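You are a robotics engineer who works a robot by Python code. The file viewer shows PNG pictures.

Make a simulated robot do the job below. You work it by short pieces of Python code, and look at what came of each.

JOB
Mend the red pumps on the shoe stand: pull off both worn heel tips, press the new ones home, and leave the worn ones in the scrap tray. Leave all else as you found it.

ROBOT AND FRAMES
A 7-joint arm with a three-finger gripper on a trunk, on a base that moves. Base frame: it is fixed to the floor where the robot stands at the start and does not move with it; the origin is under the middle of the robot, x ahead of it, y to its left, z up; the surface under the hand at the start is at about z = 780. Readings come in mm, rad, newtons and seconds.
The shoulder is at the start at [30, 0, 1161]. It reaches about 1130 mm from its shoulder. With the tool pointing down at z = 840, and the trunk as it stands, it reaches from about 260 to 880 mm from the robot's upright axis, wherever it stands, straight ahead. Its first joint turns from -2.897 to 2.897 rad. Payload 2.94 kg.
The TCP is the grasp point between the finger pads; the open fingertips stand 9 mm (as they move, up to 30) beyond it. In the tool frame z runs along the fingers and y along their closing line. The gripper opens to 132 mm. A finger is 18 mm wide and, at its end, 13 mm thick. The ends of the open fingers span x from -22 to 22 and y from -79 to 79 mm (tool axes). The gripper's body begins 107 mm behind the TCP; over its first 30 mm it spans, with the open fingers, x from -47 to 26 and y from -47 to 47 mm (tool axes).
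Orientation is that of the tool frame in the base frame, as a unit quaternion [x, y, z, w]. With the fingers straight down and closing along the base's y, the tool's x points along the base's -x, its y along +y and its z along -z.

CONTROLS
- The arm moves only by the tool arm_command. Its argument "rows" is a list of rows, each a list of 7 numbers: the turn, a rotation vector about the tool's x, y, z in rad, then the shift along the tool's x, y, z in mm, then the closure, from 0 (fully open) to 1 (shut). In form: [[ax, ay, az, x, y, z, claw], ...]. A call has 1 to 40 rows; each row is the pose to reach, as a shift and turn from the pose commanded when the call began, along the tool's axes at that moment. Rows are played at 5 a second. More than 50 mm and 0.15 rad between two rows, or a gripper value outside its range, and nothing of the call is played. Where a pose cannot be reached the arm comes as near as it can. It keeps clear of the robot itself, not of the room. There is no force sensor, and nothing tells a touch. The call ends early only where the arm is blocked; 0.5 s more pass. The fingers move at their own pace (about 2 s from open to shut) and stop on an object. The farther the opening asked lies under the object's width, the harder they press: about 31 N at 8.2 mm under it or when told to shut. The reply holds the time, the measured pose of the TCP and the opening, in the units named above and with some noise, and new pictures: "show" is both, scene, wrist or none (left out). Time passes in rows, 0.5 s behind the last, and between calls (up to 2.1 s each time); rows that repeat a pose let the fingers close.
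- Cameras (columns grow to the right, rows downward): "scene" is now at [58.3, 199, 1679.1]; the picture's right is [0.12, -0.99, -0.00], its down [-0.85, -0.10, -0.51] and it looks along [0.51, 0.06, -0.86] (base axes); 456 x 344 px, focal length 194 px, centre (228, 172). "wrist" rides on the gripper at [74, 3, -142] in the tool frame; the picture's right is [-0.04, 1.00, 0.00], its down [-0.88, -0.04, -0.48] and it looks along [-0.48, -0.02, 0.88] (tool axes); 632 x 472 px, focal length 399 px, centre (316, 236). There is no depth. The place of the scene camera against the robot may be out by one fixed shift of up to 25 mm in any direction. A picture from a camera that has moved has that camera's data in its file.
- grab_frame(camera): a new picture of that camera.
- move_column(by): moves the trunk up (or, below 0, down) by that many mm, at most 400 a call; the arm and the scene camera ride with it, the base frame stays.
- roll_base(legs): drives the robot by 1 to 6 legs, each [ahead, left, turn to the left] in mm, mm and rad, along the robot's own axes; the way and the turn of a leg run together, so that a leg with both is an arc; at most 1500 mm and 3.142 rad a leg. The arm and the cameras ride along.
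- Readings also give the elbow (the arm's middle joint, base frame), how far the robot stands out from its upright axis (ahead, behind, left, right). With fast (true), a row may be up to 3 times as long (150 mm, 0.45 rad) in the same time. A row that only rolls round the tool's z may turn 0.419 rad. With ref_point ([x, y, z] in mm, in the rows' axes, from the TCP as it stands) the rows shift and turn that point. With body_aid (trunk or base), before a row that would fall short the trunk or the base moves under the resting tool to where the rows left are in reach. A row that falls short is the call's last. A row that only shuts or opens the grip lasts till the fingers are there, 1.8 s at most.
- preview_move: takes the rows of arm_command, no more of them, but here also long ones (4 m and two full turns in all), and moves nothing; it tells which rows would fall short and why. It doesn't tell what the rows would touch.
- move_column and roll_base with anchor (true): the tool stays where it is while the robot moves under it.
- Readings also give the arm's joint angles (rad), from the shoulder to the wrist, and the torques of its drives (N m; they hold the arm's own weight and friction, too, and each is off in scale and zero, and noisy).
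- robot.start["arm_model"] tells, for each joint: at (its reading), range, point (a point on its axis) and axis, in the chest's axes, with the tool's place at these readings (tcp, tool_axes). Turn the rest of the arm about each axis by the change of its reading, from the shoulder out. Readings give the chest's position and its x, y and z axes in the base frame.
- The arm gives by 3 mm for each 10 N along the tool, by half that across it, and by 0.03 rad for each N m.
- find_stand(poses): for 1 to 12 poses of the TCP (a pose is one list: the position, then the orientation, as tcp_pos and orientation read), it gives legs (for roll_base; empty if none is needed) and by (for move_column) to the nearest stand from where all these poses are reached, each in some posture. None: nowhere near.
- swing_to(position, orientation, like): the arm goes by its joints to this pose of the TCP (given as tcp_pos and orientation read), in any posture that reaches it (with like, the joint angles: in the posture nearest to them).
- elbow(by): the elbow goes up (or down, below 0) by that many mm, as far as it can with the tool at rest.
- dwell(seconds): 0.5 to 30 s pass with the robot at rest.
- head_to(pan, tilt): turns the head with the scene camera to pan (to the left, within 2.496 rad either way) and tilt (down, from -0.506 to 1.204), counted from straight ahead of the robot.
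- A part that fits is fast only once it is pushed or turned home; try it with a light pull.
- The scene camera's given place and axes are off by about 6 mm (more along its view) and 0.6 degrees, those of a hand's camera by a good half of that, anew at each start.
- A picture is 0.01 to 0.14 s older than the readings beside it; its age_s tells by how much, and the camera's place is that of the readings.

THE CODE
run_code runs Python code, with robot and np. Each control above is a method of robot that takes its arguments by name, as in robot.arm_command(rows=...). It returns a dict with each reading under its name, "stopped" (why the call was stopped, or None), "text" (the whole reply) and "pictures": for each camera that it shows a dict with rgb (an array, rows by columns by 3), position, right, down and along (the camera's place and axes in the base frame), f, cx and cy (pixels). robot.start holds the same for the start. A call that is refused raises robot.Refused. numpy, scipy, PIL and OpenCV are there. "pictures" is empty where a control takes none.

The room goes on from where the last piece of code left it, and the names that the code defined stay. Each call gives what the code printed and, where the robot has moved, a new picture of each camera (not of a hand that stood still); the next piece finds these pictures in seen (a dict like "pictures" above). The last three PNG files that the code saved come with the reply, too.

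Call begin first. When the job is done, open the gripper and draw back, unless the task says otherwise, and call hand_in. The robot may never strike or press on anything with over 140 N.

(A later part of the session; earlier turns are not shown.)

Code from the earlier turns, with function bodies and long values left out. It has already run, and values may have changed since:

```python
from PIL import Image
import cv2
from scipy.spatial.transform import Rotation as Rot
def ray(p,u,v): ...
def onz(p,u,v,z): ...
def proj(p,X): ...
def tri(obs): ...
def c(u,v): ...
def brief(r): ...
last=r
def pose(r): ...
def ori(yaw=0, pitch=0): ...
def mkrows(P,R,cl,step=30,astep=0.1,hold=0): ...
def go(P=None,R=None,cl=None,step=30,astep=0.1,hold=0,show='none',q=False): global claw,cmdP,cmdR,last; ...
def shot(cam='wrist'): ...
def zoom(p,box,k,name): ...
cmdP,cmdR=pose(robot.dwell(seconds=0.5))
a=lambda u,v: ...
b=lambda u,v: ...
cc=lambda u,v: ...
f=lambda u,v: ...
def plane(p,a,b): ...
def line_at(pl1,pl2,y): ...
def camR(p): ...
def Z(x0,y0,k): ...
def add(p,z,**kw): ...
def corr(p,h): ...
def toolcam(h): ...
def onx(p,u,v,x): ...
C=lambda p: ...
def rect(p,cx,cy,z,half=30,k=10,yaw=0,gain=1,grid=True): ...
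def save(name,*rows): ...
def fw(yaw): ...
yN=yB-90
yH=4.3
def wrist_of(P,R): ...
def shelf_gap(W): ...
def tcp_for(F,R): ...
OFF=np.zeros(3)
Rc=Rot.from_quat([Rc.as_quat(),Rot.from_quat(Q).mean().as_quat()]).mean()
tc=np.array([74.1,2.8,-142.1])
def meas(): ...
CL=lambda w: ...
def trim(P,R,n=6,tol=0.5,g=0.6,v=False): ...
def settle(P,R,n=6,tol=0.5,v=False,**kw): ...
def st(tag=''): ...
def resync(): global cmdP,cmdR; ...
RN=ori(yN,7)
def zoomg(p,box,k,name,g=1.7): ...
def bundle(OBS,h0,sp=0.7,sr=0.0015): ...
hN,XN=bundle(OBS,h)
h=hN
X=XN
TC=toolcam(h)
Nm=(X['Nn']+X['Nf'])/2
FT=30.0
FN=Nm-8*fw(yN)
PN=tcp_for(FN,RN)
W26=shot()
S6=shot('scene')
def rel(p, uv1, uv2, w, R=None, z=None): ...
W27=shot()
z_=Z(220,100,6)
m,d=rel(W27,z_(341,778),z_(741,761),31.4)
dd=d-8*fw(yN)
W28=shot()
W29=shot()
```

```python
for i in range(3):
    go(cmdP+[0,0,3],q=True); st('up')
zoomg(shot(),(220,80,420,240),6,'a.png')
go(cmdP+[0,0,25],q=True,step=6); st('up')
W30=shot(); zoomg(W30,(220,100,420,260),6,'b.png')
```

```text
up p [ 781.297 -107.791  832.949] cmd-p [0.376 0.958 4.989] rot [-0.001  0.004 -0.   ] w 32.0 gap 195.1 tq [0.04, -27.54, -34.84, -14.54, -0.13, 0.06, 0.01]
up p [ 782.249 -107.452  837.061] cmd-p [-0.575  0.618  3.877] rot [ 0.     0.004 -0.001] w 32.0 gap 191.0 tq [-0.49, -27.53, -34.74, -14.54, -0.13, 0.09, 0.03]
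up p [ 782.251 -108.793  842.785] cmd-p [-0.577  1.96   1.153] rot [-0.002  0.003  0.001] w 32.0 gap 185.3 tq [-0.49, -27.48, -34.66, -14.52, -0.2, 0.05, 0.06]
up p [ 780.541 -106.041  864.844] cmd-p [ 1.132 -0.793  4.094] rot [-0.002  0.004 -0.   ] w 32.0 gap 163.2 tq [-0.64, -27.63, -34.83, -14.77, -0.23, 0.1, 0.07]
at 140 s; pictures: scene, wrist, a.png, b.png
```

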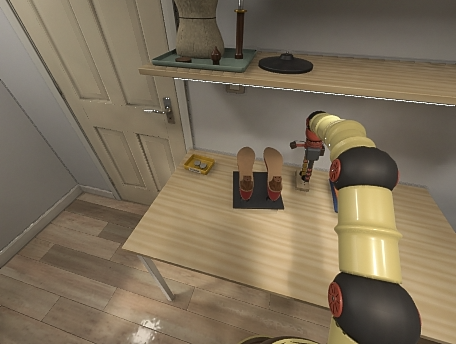

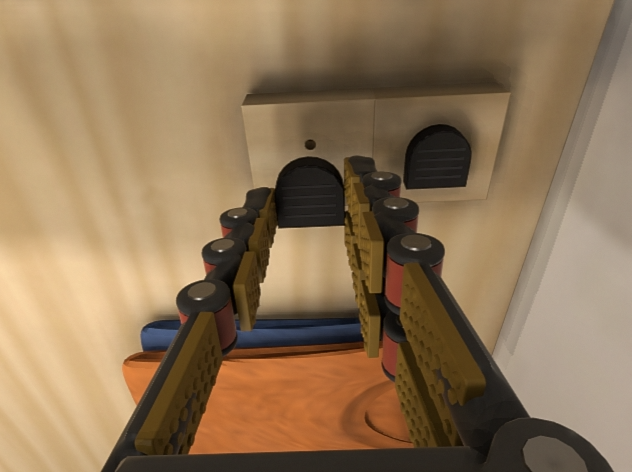

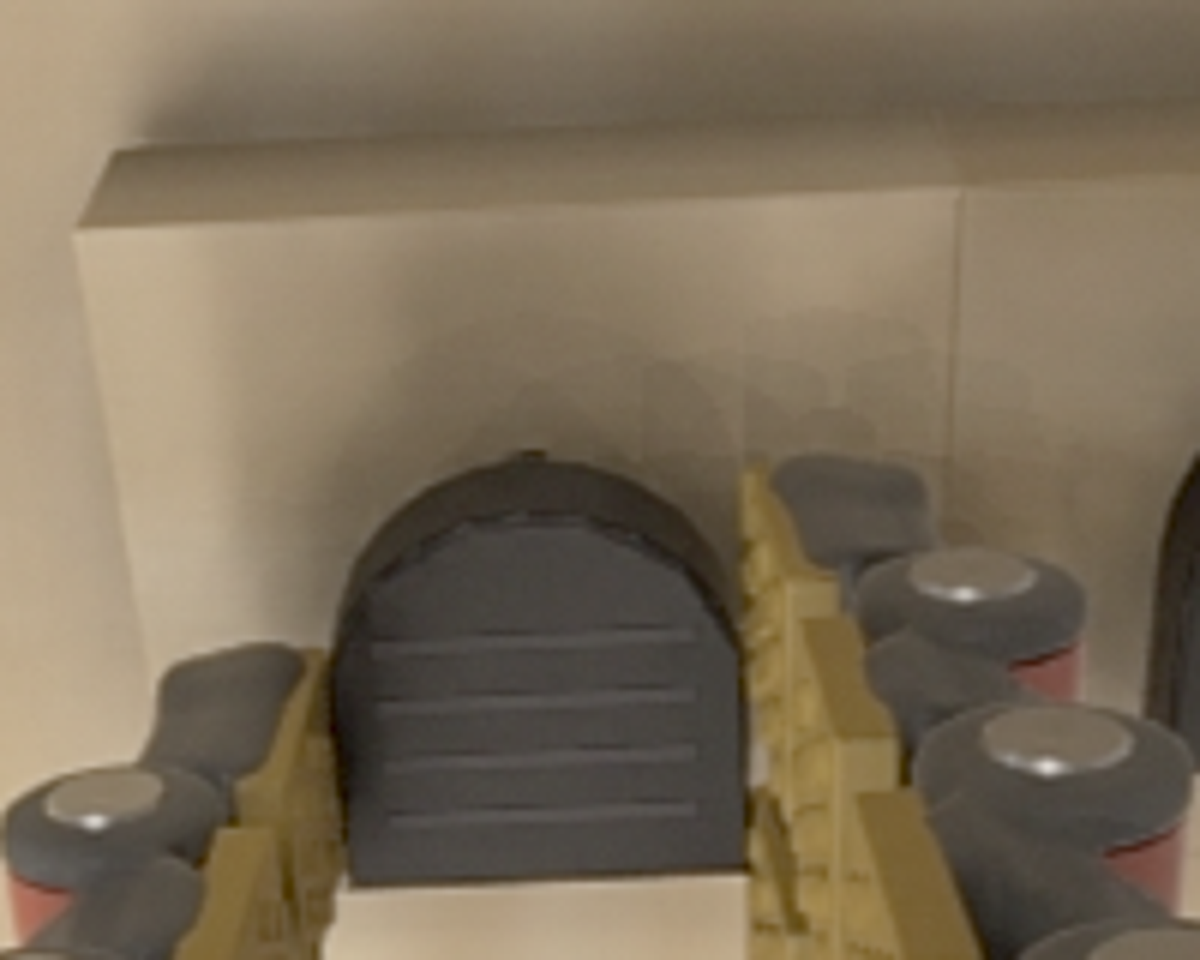

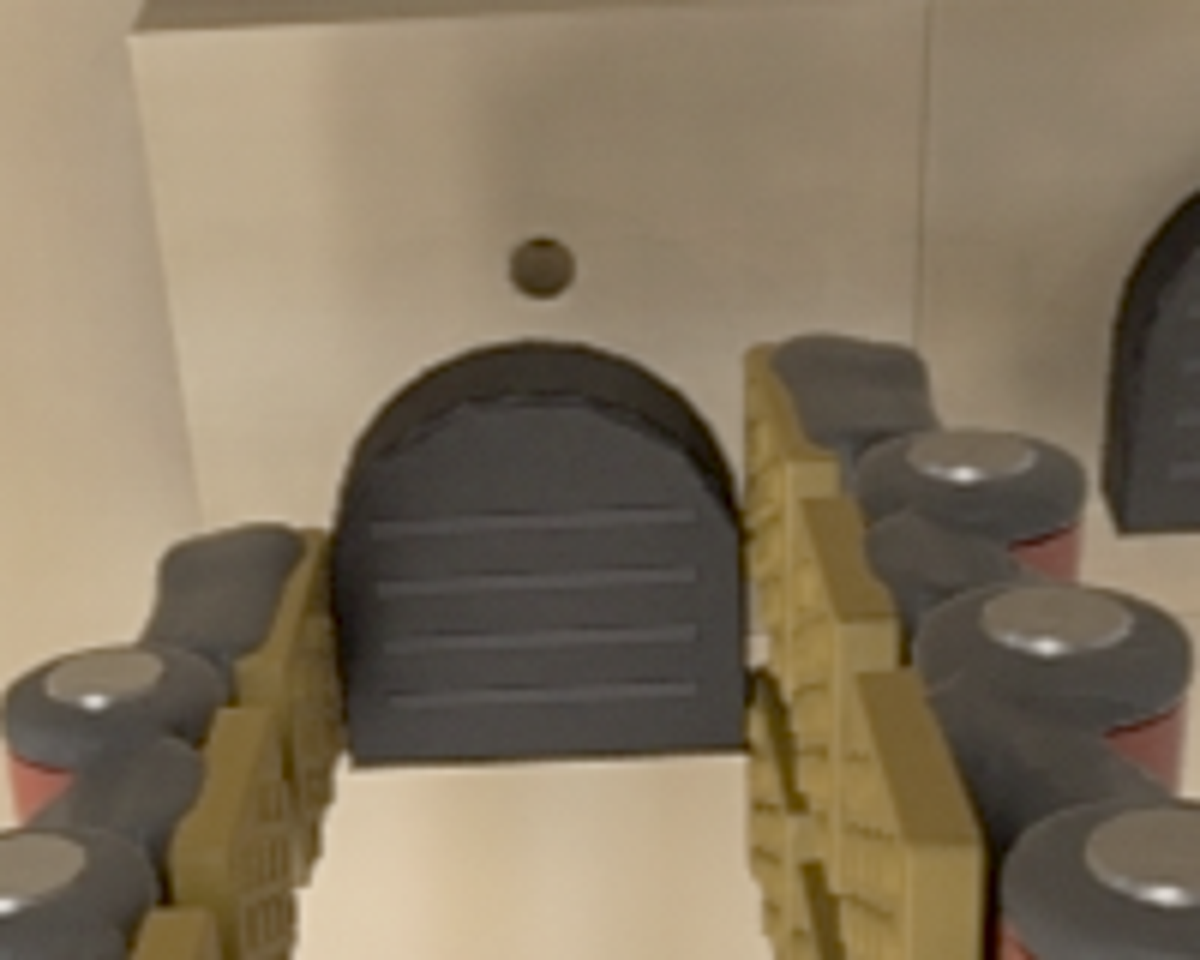

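```python
z_=Z(220,100,6)
m,dT=rel(W29,z_(351,769),z_(748,752),31.4)
print('block hole',onz(C(W30),*z_(543,268),798.3))
go([720,-135,900],RN,q=True)
RL=ori(yH,7)
go([650,-135,920],RL,q=True); st()
go([555,-100,995],RL,q=True); st()
go([560,172,997],RL,q=True); st()
go([585,174,997],RL,q=True); st()
W31=shot(); zoomg(W31,(220,140,420,300),6,'a.png',1.3)
```

```text
mid [ 779.753 -120.005  806.203] w 31.4 rel fwd,left,up [9.397 0.207 4.432] yaw seg -98.34 tool -98.68
block hole [782.748 -95.358 798.3  ]
 p [ 649.624 -136.465  916.353] cmd-p [0.376 1.465 3.647] rot [-0.004  0.    -0.005] w 32.0 gap 111.6 tq [-0.67, -20.68, -30.62, -13.86, 0.18, -0.46, 0.07]
 p [555.361 -99.482 991.409] cmd-p [-0.361 -0.518  3.591] rot [-0.003  0.001 -0.007] w 32.0 gap 89.9 tq [0.11, -15.06, -27.9, -14.59, 0.34, -0.29, 0.01]
 p [562.937 173.178 994.119] cmd-p [-2.937 -1.178  2.881] rot [ 0.001  0.001 -0.001] w 32.0 gap 123.2 tq [-1.44, -15.52, -27.72, -14.85, 0.04, -0.42, 0.06]
 p [586.581 175.724 992.979] cmd-p [-1.581 -1.724  4.021] rot [ 0.     0.001 -0.001] w 32.0 gap 102.7 tq [-0.94, -16.96, -29.08, -14.69, 0.04, -0.32, 0.06]
at 151 s; pictures: scene, wrist, a.png
```

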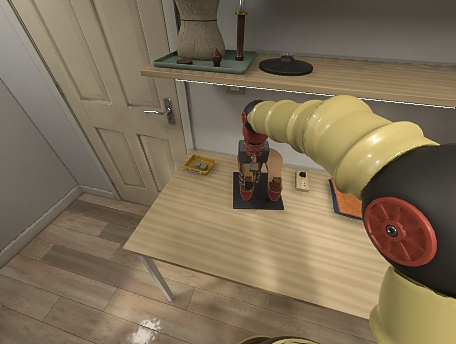

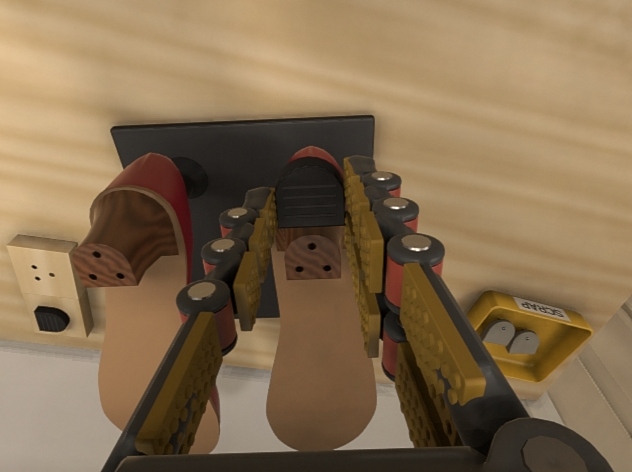

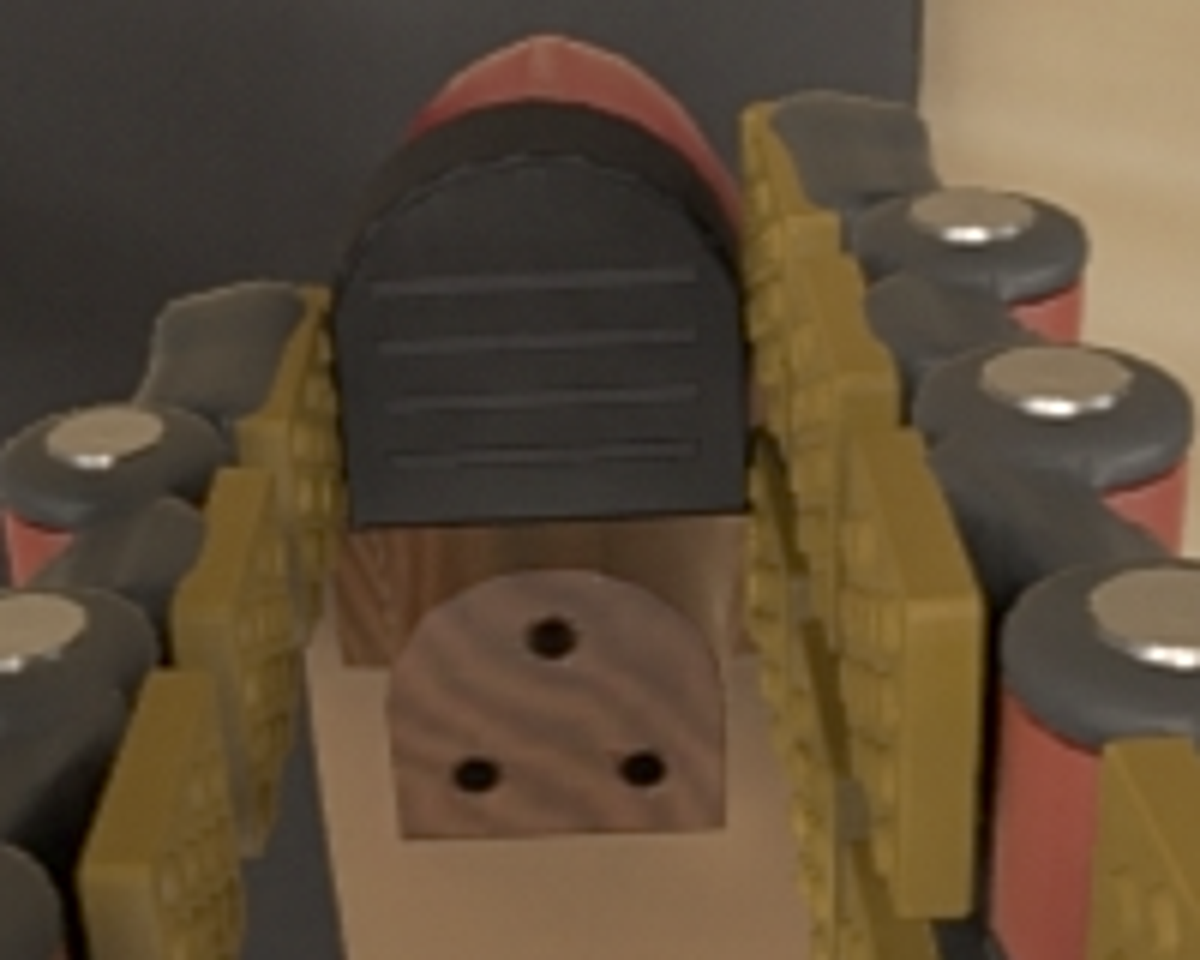

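```python
def blob(p,uv,r=6):
    g=p['rgb'].astype(float).mean(2); u,v=uv
    for it in range(3):
        x0,y0=int(round(u))-r,int(round(v))-r
        w=g[y0:y0+2*r,x0:x0+2*r]; lo=np.percentile(w,4); hi=np.median(w); t=lo+0.55*(hi-lo)
        m=np.clip((t-w)/(0.3*(hi-lo)+1e-6),0,1)
        from scipy import ndimage as ni
        lab,n=ni.label(m>0); yy,xx=np.mgrid[0:2*r,0:2*r]
        best=min(range(1,n+1),key=lambda k:-m[lab==k].sum()/(1+0.1*np.hypot(xx[lab==k].mean()-r,yy[lab==k].mean()-r)**2))
        m=m*(lab==best); u=x0+(m*xx).sum()/m.sum()+.5; v=y0+(m*yy).sum()/m.sum()+.5
    return np.array([u,v])
hl=[blob(W31,uv) for uv in [(312,246),(299.5,269.3),(327,268)]]
hr=[blob(W31,uv) for uv in [(97,254),(93,277),(120,276)]]
print(hl,hr)
for z in (947,949,951):
    A=np.array([onz(C(W31),*u,z) for u in hl]);B=np.array([onz(C(W31),*u,z) for u in hr]); d=(A-B).mean(0)
    print(z,A.mean(0),B.mean(0),np.linalg.norm(d),np.degrees(np.arctan2(d[1],d[0]))-90,np.linalg.norm(A[1]-A[2]),np.linalg.norm(B[1]-B[2]),np.linalg.norm(A[0]-A[1:].mean(0)))
print(np.linalg.norm(X['Lpin']-X['Rpin']),np.linalg.norm(X['Bnp']-X['Bfp']))
zoomg(W29,(490,95,570,155),10,'a.png')
zoomg(W31,(0,220,160,345),8,'b.png',1.3)
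```

```text
[array([312.03 , 246.498]), array([299.462, 269.35 ]), array([327.165, 268.268])] [array([ 96.98 , 254.754]), array([ 93.069, 277.021]), array([120.413, 275.942])]
947 [637.163 178.618 947.   ] [645.919  58.393 947.   ] 120.54283582996251 4.165888273026084 16.030690925743716 16.11025522247805 16.07044797156256
949 [635.559 178.569 949.   ] [644.217  59.697 949.   ] 119.18748177317455 4.165888273026113 15.85044577197968 15.929115467291963 15.88975579933437
951 [633.956 178.521 951.   ] [642.515  61.    951.   ] 117.83212771638654 4.165888273026098 15.670200618215702 15.7479757121059 15.709063627106291
119.45190909658204 131.50613288952349
at 151 s; pictures: a.png, b.png
```

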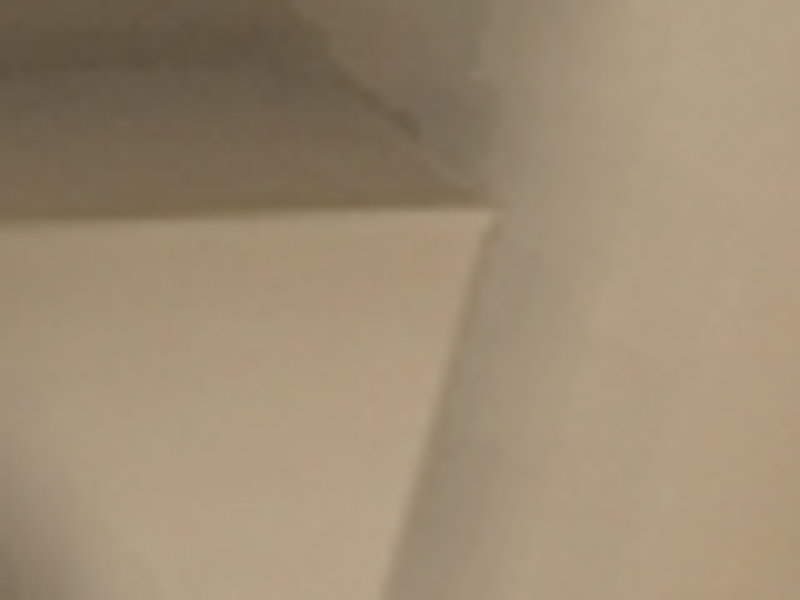

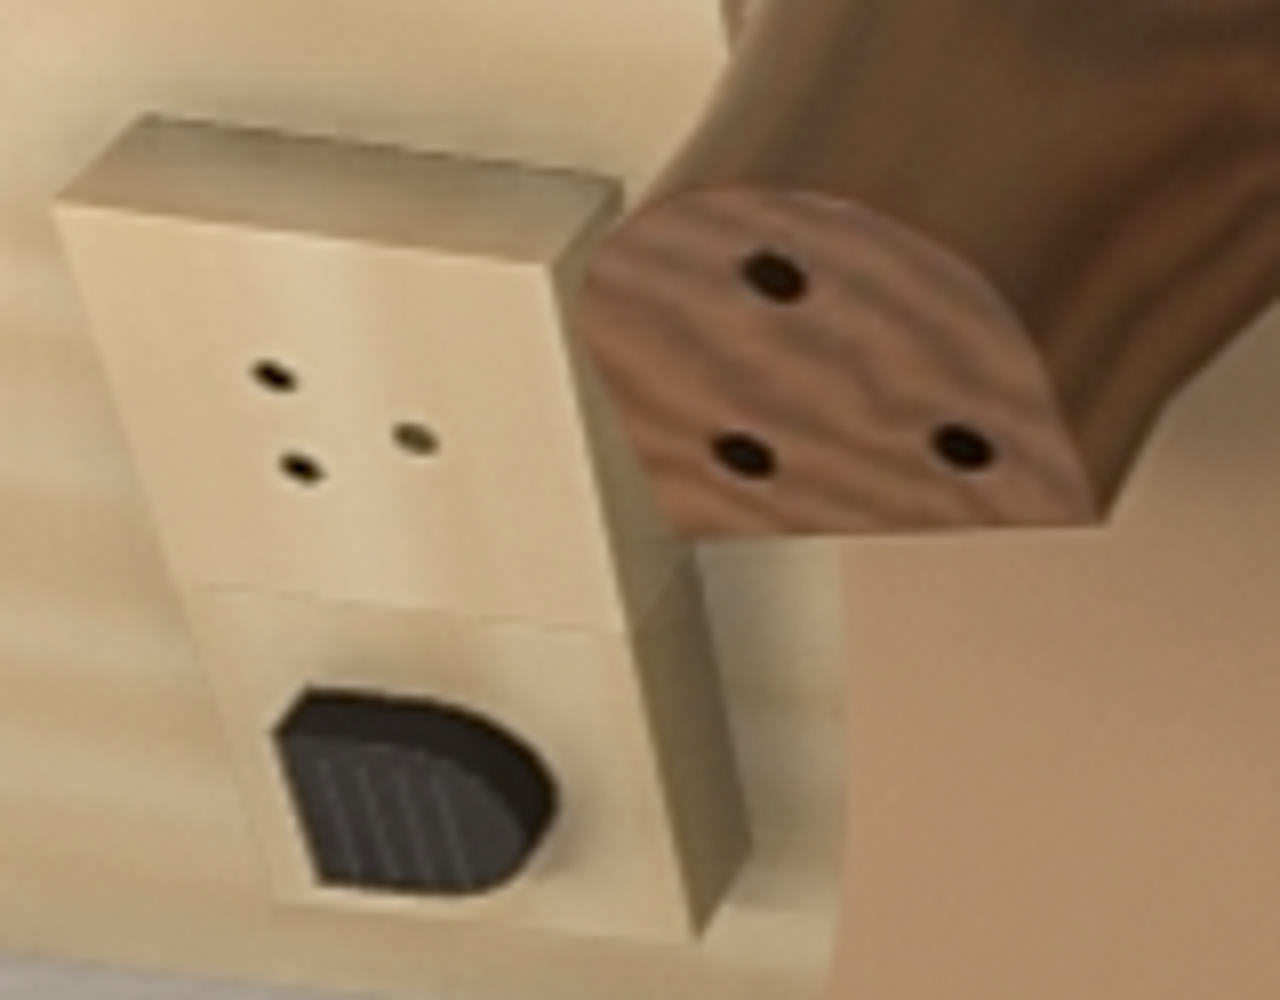

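```python
m,d=rel(W29,(228.7,128.8),(539.7,115.7),132.0)
cN=d+30*fw(-98.65)-33*fw(-8.65)   # centre of tip underside rel. fingertip centre (world axes at grasp)
Rg=camR(W29)*Rc.inv()
tipT=Rg.inv().apply(cN)+[0,0,FT]; print('tip centre in tool frame',tipT, 'level',cN@fw(-98.65),cN@fw(-8.65),cN[2])
tipR=Rg.inv()*Rot.from_euler('z',-98.6,degrees=True)  # tip axes in tool frame
def Dshape(z,r=16,n=24):
    t=np.linspace(np.pi/2,3*np.pi/2,n)
    return np.r_[[[16,r,z]],np.c_[r*np.cos(t),r*np.sin(t),np.full(n,z)],[[16,-r,z]],[[16,r,z]]]
HOLES=np.array([[-8,0,0],[8,-8,0],[8,8,0]],float)
def overlay(p,box,k,name,curves,g=1.5):
    I=(255*(p['rgb']/255.)**(1/g)).astype('u1')
    I=np.array(Image.fromarray(I).crop(box).resize(((box[2]-box[0])*k,(box[3]-box[1])*k),Image.BICUBIC))
    for cam,pts,col,closed in curves:
        uv=(np.array([proj(cam,x) for x in pts])-box[:2])*k
        if closed: cv2.polylines(I,[np.int32(np.round(uv))],False,col,1,cv2.LINE_AA)
        else:
            for u in uv: cv2.drawMarker(I,tuple(np.int32(np.round(u))),col,cv2.MARKER_CROSS,14,1)
    Image.fromarray(I).save(name)
def tipcurves(): return [(TC,tipT+tipR.apply(Dshape(0)),(0,255,0),1),(TC,tipT+tipR.apply(Dshape(9.3)),(0,255,255),1),(TC,tipT+tipR.apply(HOLES),(0,255,0),0)]
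HL=np.array([635.9,178.7,947.8])+2.67*0; 
def heel_from(p,hl,hr):
    q=C(p); z0=q['position'][2]-180
    A=np.array([onz(q,*u,z0) for u in hl]);B=np.array([onz(q,*u,z0) for u in hr]); d=(A-B).mean(0); k=120/np.linalg.norm(d)
    A=q['position']+k*(A-q['position']);B=q['position']+k*(B-q['position']); y=np.degrees(np.arctan2(d[1],d[0]))-90
    Ry=Rot.from_euler('z',y,degrees=True)
    return (A-Ry.apply(HOLES)).mean(0),(B-Ry.apply(HOLES)).mean(0),y
HL,HR,yy=heel_from(W31,hl,hr); print(HL,HR,yy)
RH=Rot.from_euler('z',4.2,degrees=True)
def heelcurves(p,H): return [(C(p),H+RH.apply(Dshape(0)),(255,0,0),1),(C(p),H+RH.apply(HOLES),(255,0,0),0)]
overlay(W31,(220,140,420,300),6,'a.png',tipcurves()+heelcurves(W31,HL))
def tipw():
    p,Rm=meas(); return p+Rm.apply(tipT),Rm*tipR
t,Rt=tipw(); print('tip',t,(Rt*RH.inv()).as_rotvec())
go(cmdP+(HL+[0,0,16]-t),q=True,step=12); st()
t,Rt=tipw(); print('tip-HL',t-HL,(Rt*RH.inv()).as_rotvec())
W32=shot(); overlay(W32,(220,100,420,260),6,'b.png',tipcurves()+heelcurves(W32,HL))
```

```text
mid [818.922 -79.758 796.644] w 132.0 rel fwd,left,up [-36.302  32.851  -5.127] yaw seg -98.75 tool -98.68
tip centre in tool frame [ 6.872 -0.112 34.305] level -6.283339732532132 -0.12858521643812448 -5.126613915568555
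[633.861 178.404 947.801] [642.578  58.722 947.801] 4.165888273026098
tip [583.914 175.432 958.095] [0.004 0.004 0.003]
 p [635.069 175.578 999.693] cmd-p [-0.121  1.395  3.013] rot [-0.002  0.002 -0.001] w 32.0 gap 58.9 tq [-0.47, -19.08, -30.12, -15.13, 0.11, -0.42, 0.04]
tip-HL [-1.49  -3.197 17.011] [0.002 0.005 0.002]
at 153 s; pictures: scene, wrist, a.png, b.png
```

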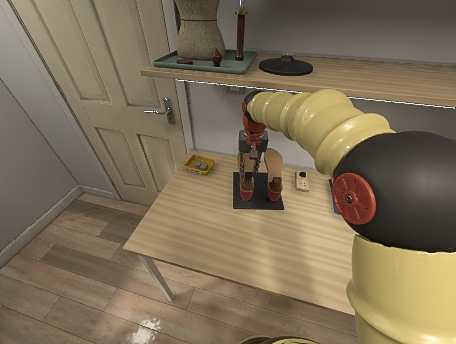

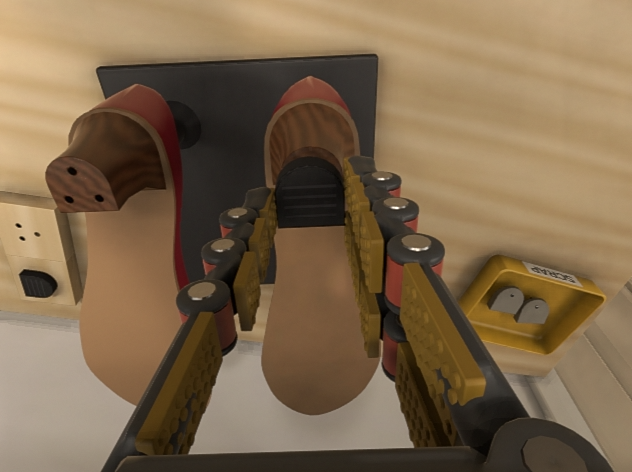

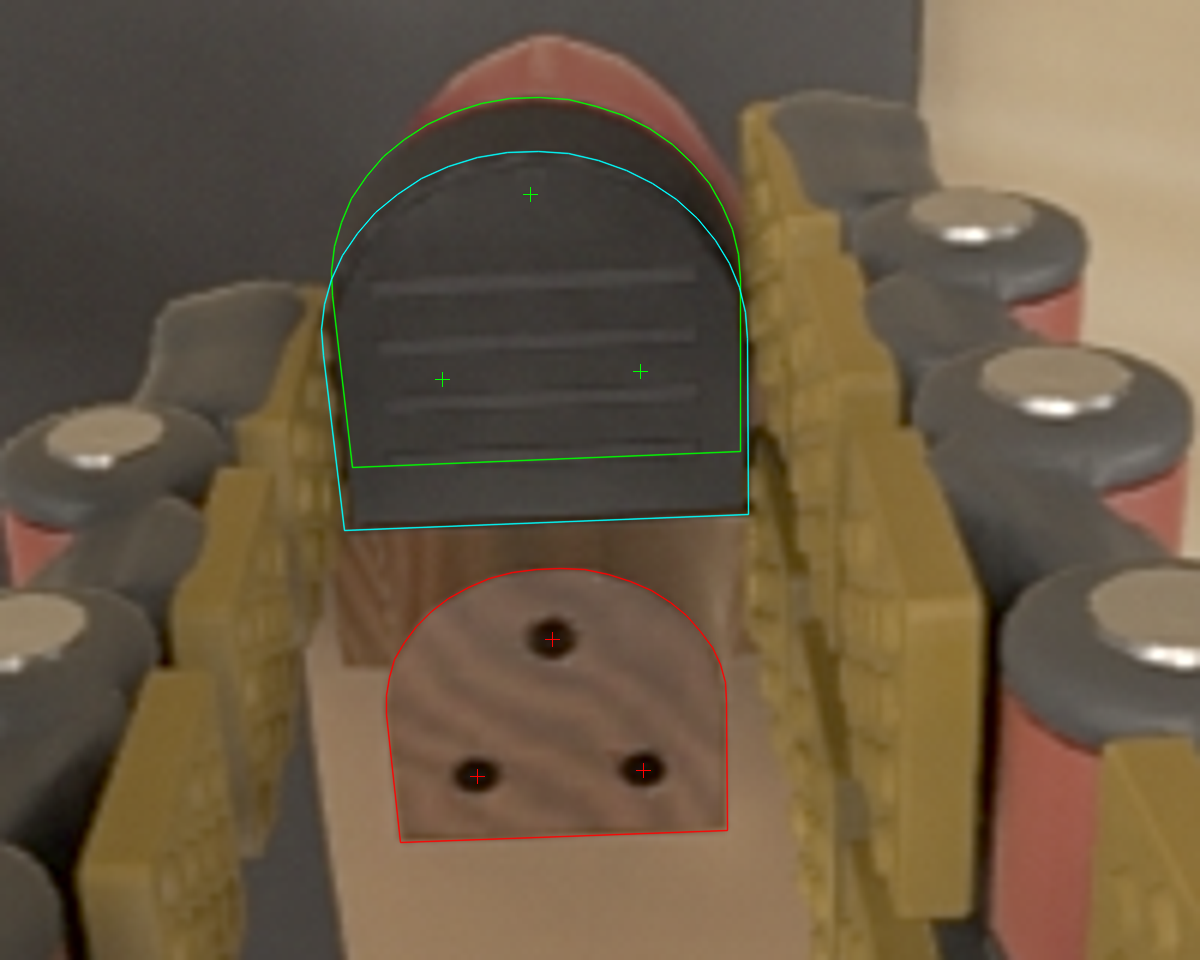

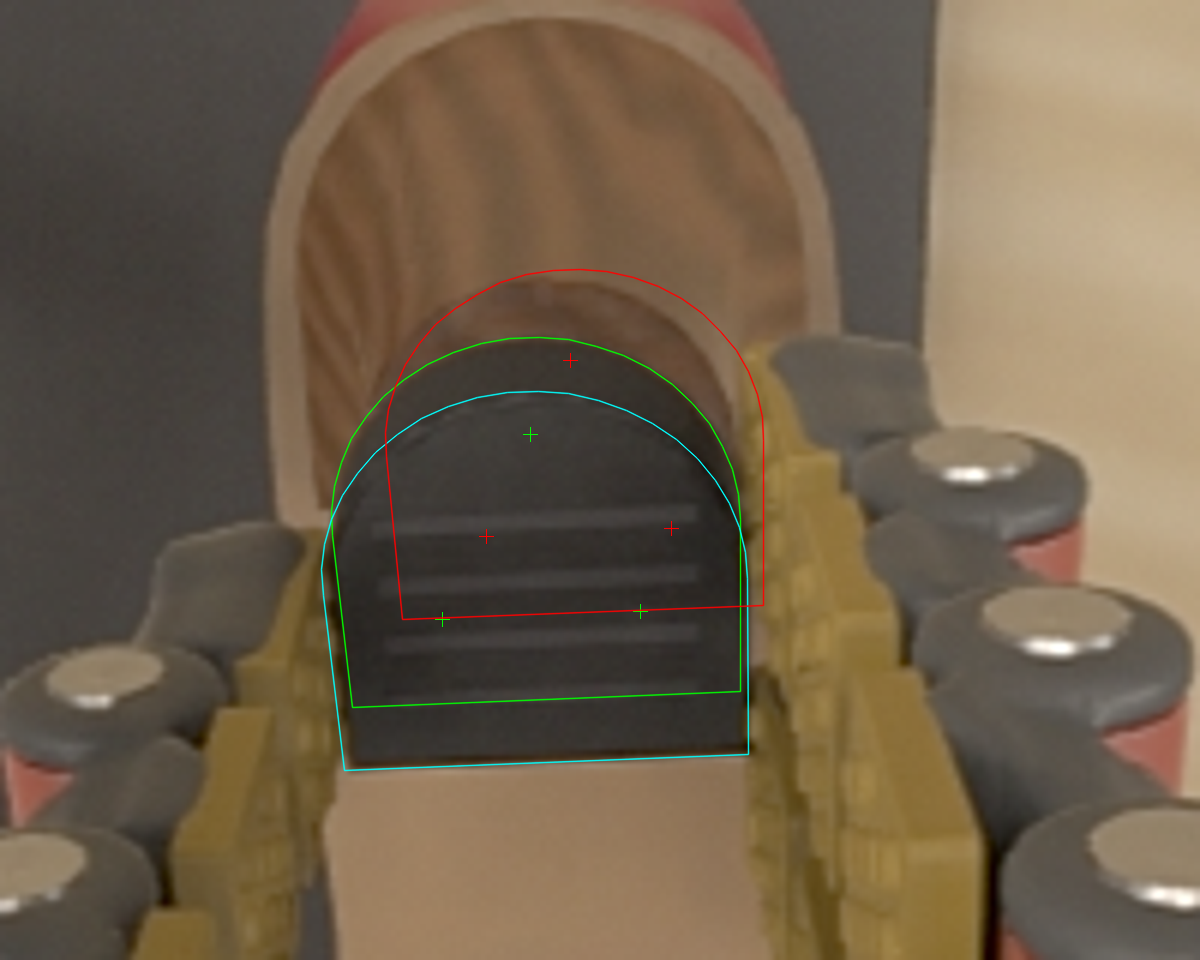

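```python
from scipy import ndimage as ni
from scipy.optimize import minimize
DLR=HR-HL
def projN(q,P):
    d=np.asarray(P,float)-q['position']; z=d@q['along']
    return np.c_[q['cx']+q['f']*(d@q['right'])/z,q['cy']+q['f']*(d@q['down'])/z]
def locate(p,H0,other,name=None,arc=True):
    # heel centre H in this picture's own frame; other = offset to a heel whose holes are seen
    q=C(p); I=ni.gaussian_filter(p['rgb'].astype(float),(0.5,0.5,0))
    oh=np.array([blob(p,u,8) for u in projN(q,H0+other+RH.apply(HOLES))])
    tipuv=projN(TC,tipT+tipR.apply(Dshape(0,16.9))).astype('f4')
    t=np.linspace(np.pi/2+.25,3*np.pi/2-.25,60); nrm=RH.apply(np.c_[np.cos(t),np.sin(t),0*t])
    def samp(uv): return np.stack([ni.map_coordinates(I[...,c],[uv[:,1]-.5,uv[:,0]-.5],order=1) for c in range(3)],1)
    def fit(Hc):
        o,d=ray(q,*projN(q,[Hc])[0])
        f_=lambda s_:np.sum((projN(q,o+d*s_+other+RH.apply(HOLES))-oh)**2)
        from scipy.optimize import minimize_scalar
        r=minimize_scalar(f_,bounds=(120,260),method='bounded'); return o+d*r.x,r.fun
    best=[]
    for a_ in np.arange(-3,3.01,0.15):
        for b_ in np.arange(-3.5,3.51,0.15):
            Hc=H0+RH.apply([a_,b_,0]); ui=projN(q,Hc+15.4*nrm); uo=projN(q,Hc+16.4*nrm)
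            vis=np.array([cv2.pointPolygonTest(tipuv,(float(x),float(y)),False)<0 for x,y in ui])
            if vis.sum()<10: continue
            df=(samp(uo)-samp(ui))[vis]; best.append((np.sum(df@np.array([.3,.7,0]))/np.sqrt(vis.sum()),a_,b_))
    sc,a_,b_=max(best); H,e=fit(H0+RH.apply([a_,b_,0]))
    Rt=camR(p)*Rc.inv(); t=p['position']-Rt.apply(tc)+Rt.apply(tipT)
    print('score',round(sc,1),'shift',round(a_,2),round(b_,2),'H',H,'hole rms',round(np.sqrt(e/3),2),'TIP-HEEL fwd,left,up',RH.inv().apply(t-H))
    if name: overlay(p,(240,120,380,240),8,name,tipcurves()+heelcurves(p,H))
    return H,t-H
H,e=locate(W32,HL,DLR,'a.png')
zoomg(W32,(240,120,380,240),8,'b.png',1.5)
```

```text
score 126.5 shift 0.6 -2.15 H [634.533 176.303 947.97 ] hole rms 0.04 TIP-HEEL fwd,left,up [-2.237 -0.934 16.842]
at 153 s; pictures: a.png, b.png
```

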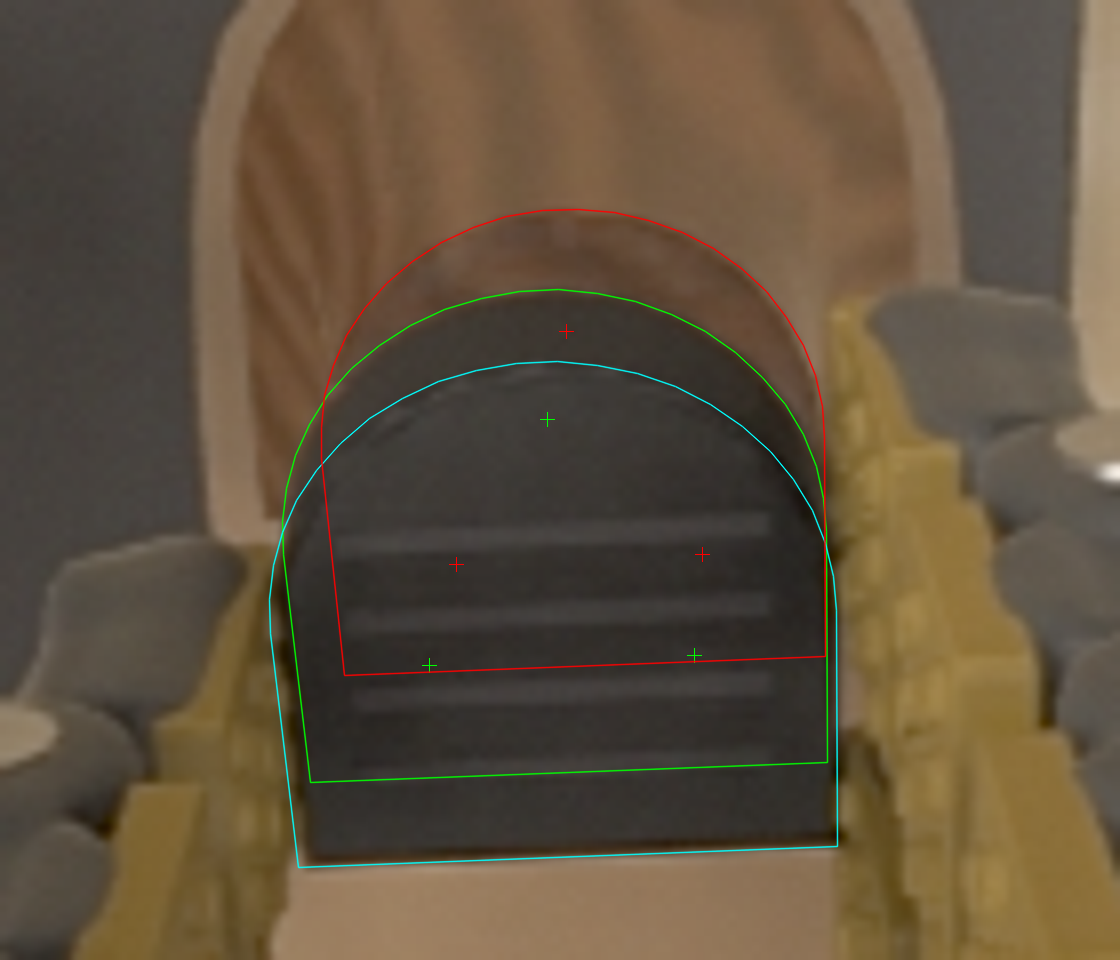

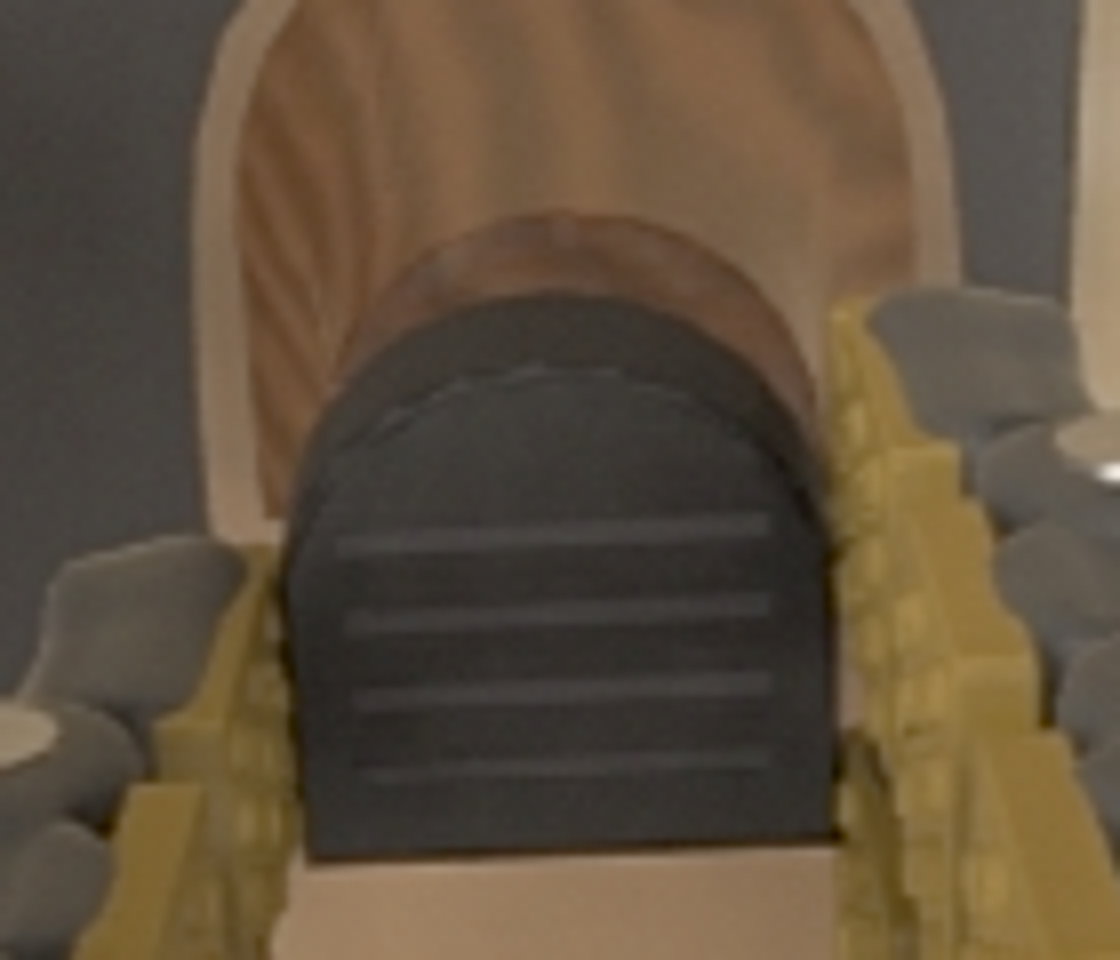

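```python
tipT[1]+=0.25
H,e=locate(W32,H,DLR)
go(cmdP-e+[0,0,11],q=True,step=4); st()
H,e=locate(shot(),H,DLR)
for i in range(2):
    if np.hypot(*e[:2])<0.3: break
    go(cmdP-[e[0],e[1],0],q=True); st()
    H,e=locate(shot(),H,DLR)
W33=shot(); H,e=locate(W33,H,DLR,'a.png')
```

```text
score 127.6 shift -0.0 -0.05 H [634.574 176.253 947.894] hole rms 0.04 TIP-HEEL fwd,left,up [-2.275 -0.632 16.918]
 p [638.524 177.937 993.643] cmd-p [-1.354 -0.168  3.145] rot [0.    0.002 0.001] w 32.0 gap 61.0 tq [-0.2, -19.93, -29.96, -14.32, 0.18, -0.52, 0.02]
score 140.7 shift 0.3 1.0 H [634.821 177.273 947.852] hole rms 0.55 TIP-HEEL fwd,left,up [ 1.045  0.541 10.908]
 p [637.11  178.967 994.197] cmd-p [-0.943 -1.814  2.591] rot [-0.001  0.001  0.   ] w 32.0 gap 61.8 tq [-0.6, -19.73, -30.18, -14.61, 0.11, -0.27, 0.06]
score 137.3 shift -0.15 1.45 H [634.186 178.703 948.607] hole rms 0.37 TIP-HEEL fwd,left,up [ 0.258  0.161 10.706]
 p [637.45  177.098 994.366] cmd-p [-1.528 -0.124  2.422] rot [0.001 0.001 0.001] w 32.0 gap 61.1 tq [0.02, -19.99, -30.48, -14.43, 0.2, -0.31, 0.03]
score 140.3 shift 0.15 -0.95 H [634.593 177.772 948.232] hole rms 0.22 TIP-HEEL fwd,left,up [ 0.113 -0.699 11.25 ]
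score 147.2 shift -0.15 -0.05 H [634.517 177.713 948.092] hole rms 0.47 TIP-HEEL fwd,left,up [ 0.193 -0.646 11.391]
at 155 s; pictures: scene, wrist, a.png
```

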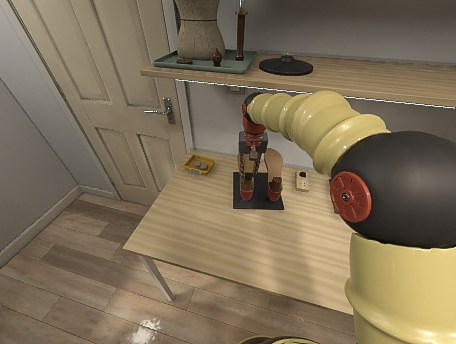

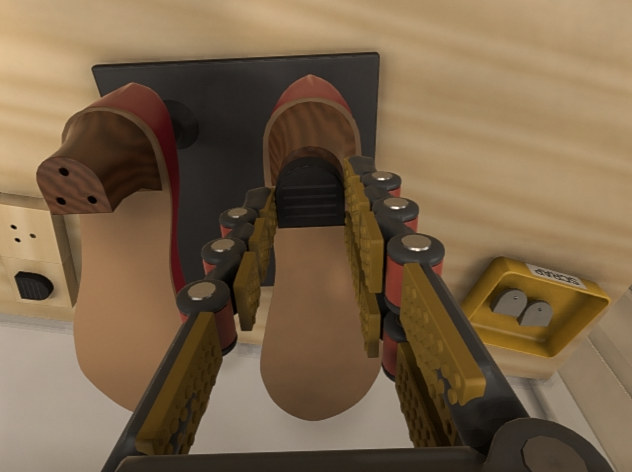

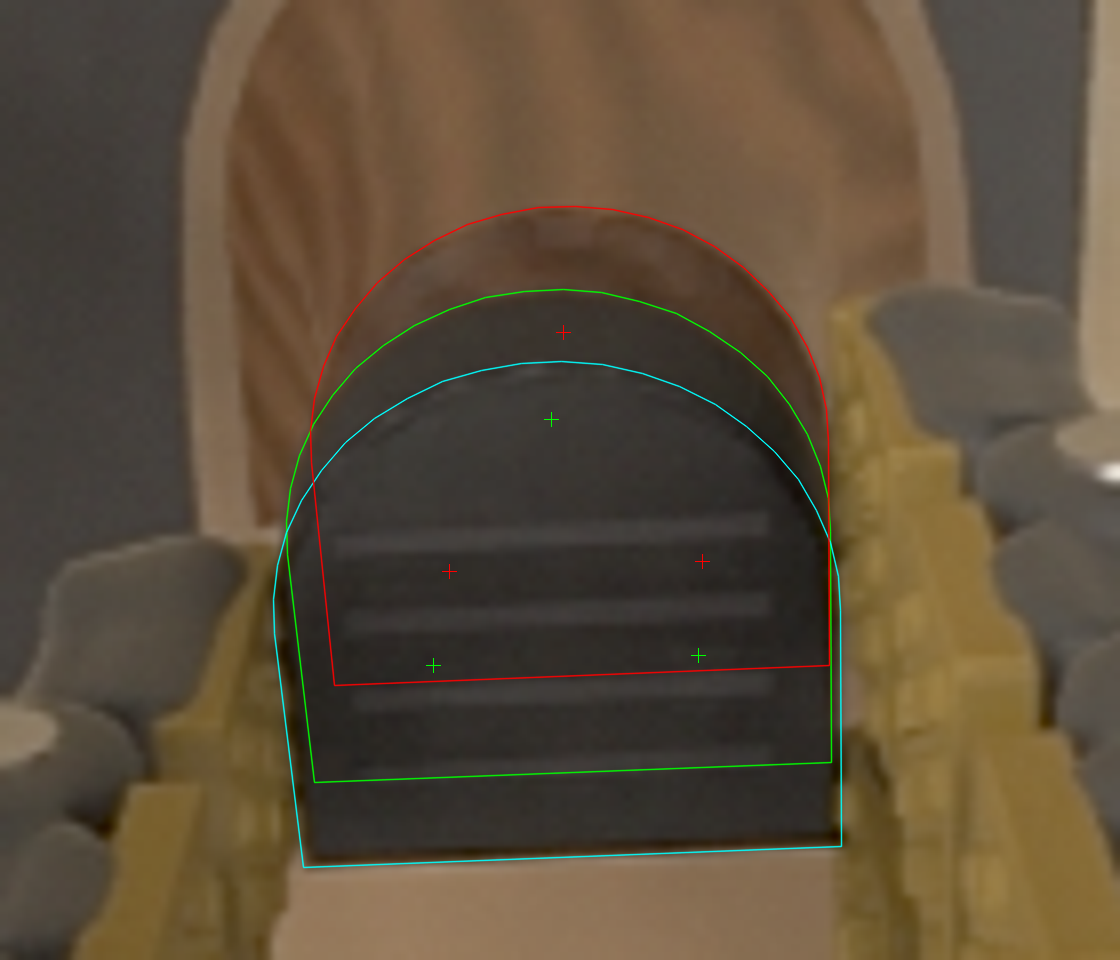

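```python
go(cmdP+[-0.1,0.4,-1.5],q=True); st()
H,e=locate(shot(),H,DLR)
for i in range(5):
    go(cmdP+[0,0,-1.5],q=True); st()
    Wk=shot()
    if e[2]>5: H,e=locate(Wk,H,DLR)
    if last['joint torques'][3]>-12.3: break
overlay(Wk,(240,120,380,240),8,'a.png',tipcurves()+heelcurves(Wk,H))
```

```text
p [636.921 178.166 992.011] cmd-p [-1.099 -0.793  3.277] rot [-0.001 -0.001  0.   ] w 32.0 gap 64.0 tq [-0.15, -19.66, -30.27, -14.58, 0.22, -0.51, 0.01]
score 149.6 shift 0.3 0.4 H [634.991 178.137 947.695] hole rms 0.4 TIP-HEEL fwd,left,up [-0.668 -0.009  9.425]
 p [637.032 177.78  992.014] cmd-p [-1.211 -0.407  1.774] rot [-0.001 -0.001 -0.001] w 32.0 gap 63.9 tq [-0.44, -19.63, -30.15, -14.49, 0.11, -0.49, 0.05]
score 144.8 shift 0.3 -0.2 H [634.6   177.949 949.062] hole rms 0.15 TIP-HEEL fwd,left,up [-0.181 -0.252  8.061]
 p [637.419 176.885 990.447] cmd-p [-1.597  0.488  1.841] rot [ 0.002 -0.001 -0.002] w 32.0 gap 64.4 tq [1.3, -19.04, -28.13, -12.52, -0.26, 0.31, 0.0]
score 167.9 shift -0.75 -0.8 H [634.459 177.107 947.993] hole rms 0.41 TIP-HEEL fwd,left,up [ 0.32  -0.218  7.566]
 p [638.329 177.524 990.594] cmd-p [-2.508 -0.151  0.194] rot [ 0.002 -0.002 -0.001] w 32.0 gap 64.1 tq [-0.4, -18.52, -27.1, -11.58, -0.18, 0.5, 0.05]
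score 155.0 shift 1.2 0.55 H [635.329 177.738 948.549] hole rms 0.2 TIP-HEEL fwd,left,up [ 0.417 -0.222  7.152]
at 157 s; pictures: scene, wrist, a.png
```

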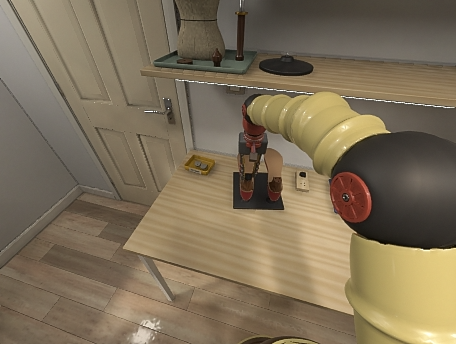

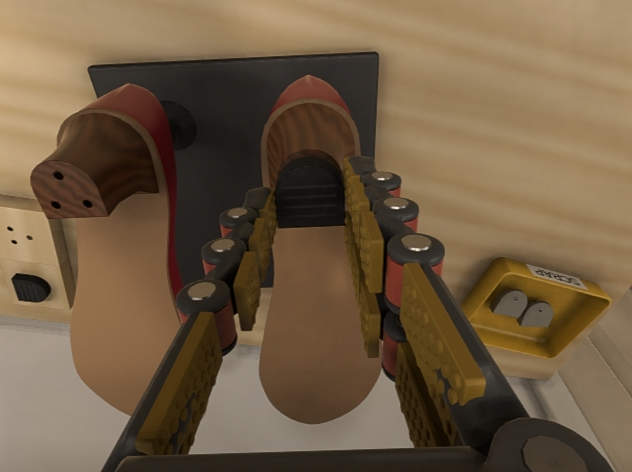

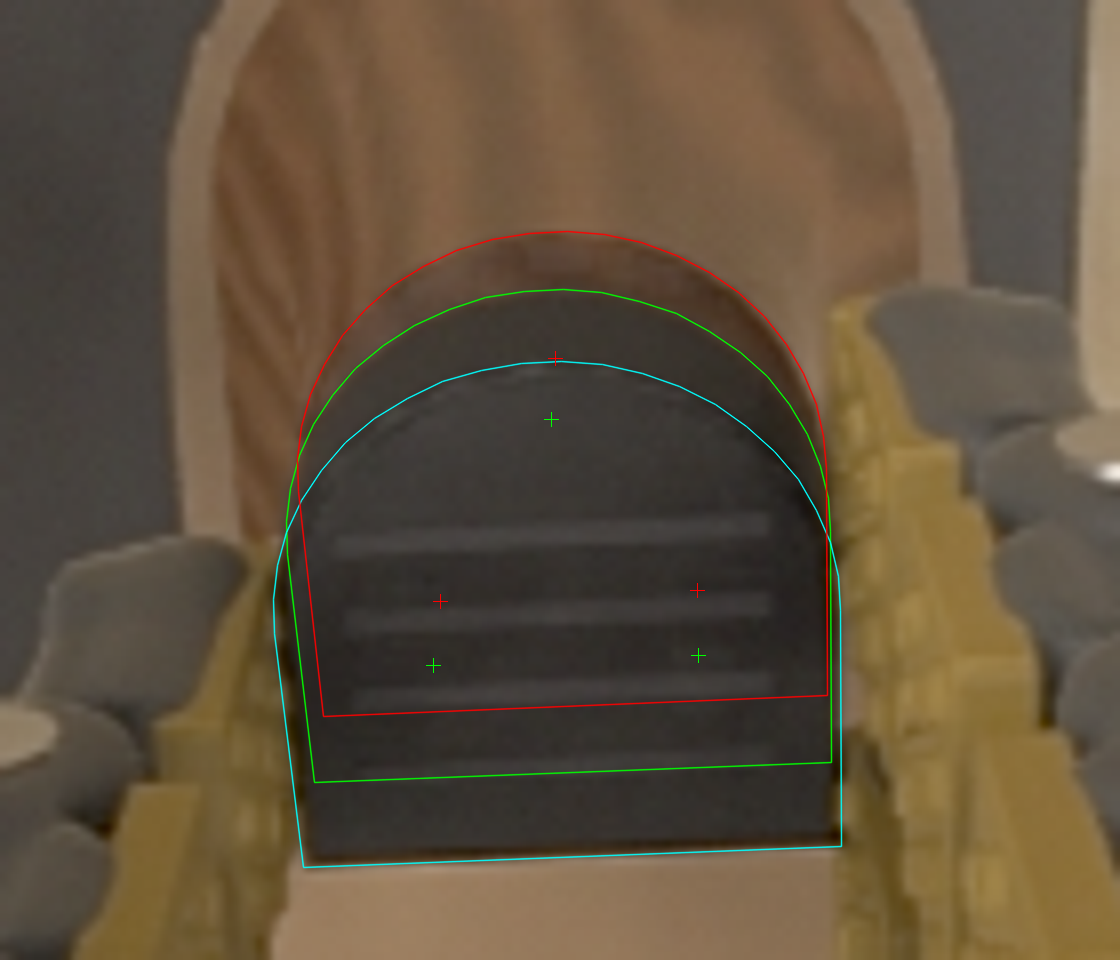

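```python
def holes_only(p,H0,other):
    q=C(p); oh=np.array([blob(p,u,8) for u in projN(q,H0+other+RH.apply(HOLES))]); return oh.mean(0)
for i in range(4):
    go(cmdP+[0,0,-1.5],q=True); st()
    Wk=shot(); print('   other heel px',holes_only(Wk,H,DLR))
    if e[2]>4: H,e=locate(Wk,H,DLR)
    if last['joint torques'][3]>-5: break
overlay(Wk,(240,120,380,240),8,'a.png',tipcurves()+heelcurves(Wk,H))
```

```text
p [636.431 178.488 988.358] cmd-p [-0.61  -1.114  0.93 ] rot [ 0.    -0.003 -0.001] w 32.0 gap 67.3 tq [-0.46, -17.4, -26.38, -11.31, -0.07, 0.43, 0.02]
   other heel px [ 66.595 195.664]
score 150.4 shift -2.4 1.0 H [633.539 178.57  947.246] hole rms 0.16 TIP-HEEL fwd,left,up [ 0.341 -0.152  6.216]
 p [638.111 177.374 988.29 ] cmd-p [-2.289 -0.    -0.502] rot [ 0.004 -0.004 -0.002] w 32.0 gap 66.4 tq [1.97, -16.33, -24.54, -10.15, -0.36, 0.51, -0.06]
   other heel px [ 65.818 196.635]
score 147.0 shift 1.8 -0.95 H [635.064 177.747 947.897] hole rms 0.06 TIP-HEEL fwd,left,up [ 0.528 -0.342  5.496]
 p [638.099 177.317 987.856] cmd-p [-2.277  0.056 -1.568] rot [ 0.005 -0.005 -0.003] w 32.0 gap 66.8 tq [2.21, -15.13, -22.7, -8.75, -0.5, 0.47, -0.03]
   other heel px [ 65.383 197.055]
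score 154.4 shift -0.0 0.1 H [635.035 177.846 947.938] hole rms 0.14 TIP-HEEL fwd,left,up [ 0.559 -0.457  5.018]
 p [637.214 175.945 988.368] cmd-p [-1.393  1.428 -3.579] rot [ 0.004 -0.005 -0.002] w 32.0 gap 66.8 tq [2.14, -14.68, -22.2, -8.87, -0.59, 0.4, -0.05]
   other heel px [ 64.279 198.286]
score 163.5 shift -0.45 -1.4 H [633.968 176.399 949.308] hole rms 0.85 TIP-HEEL fwd,left,up [ 0.751 -0.416  4.16 ]
at 159 s; pictures: scene, wrist, a.png
```

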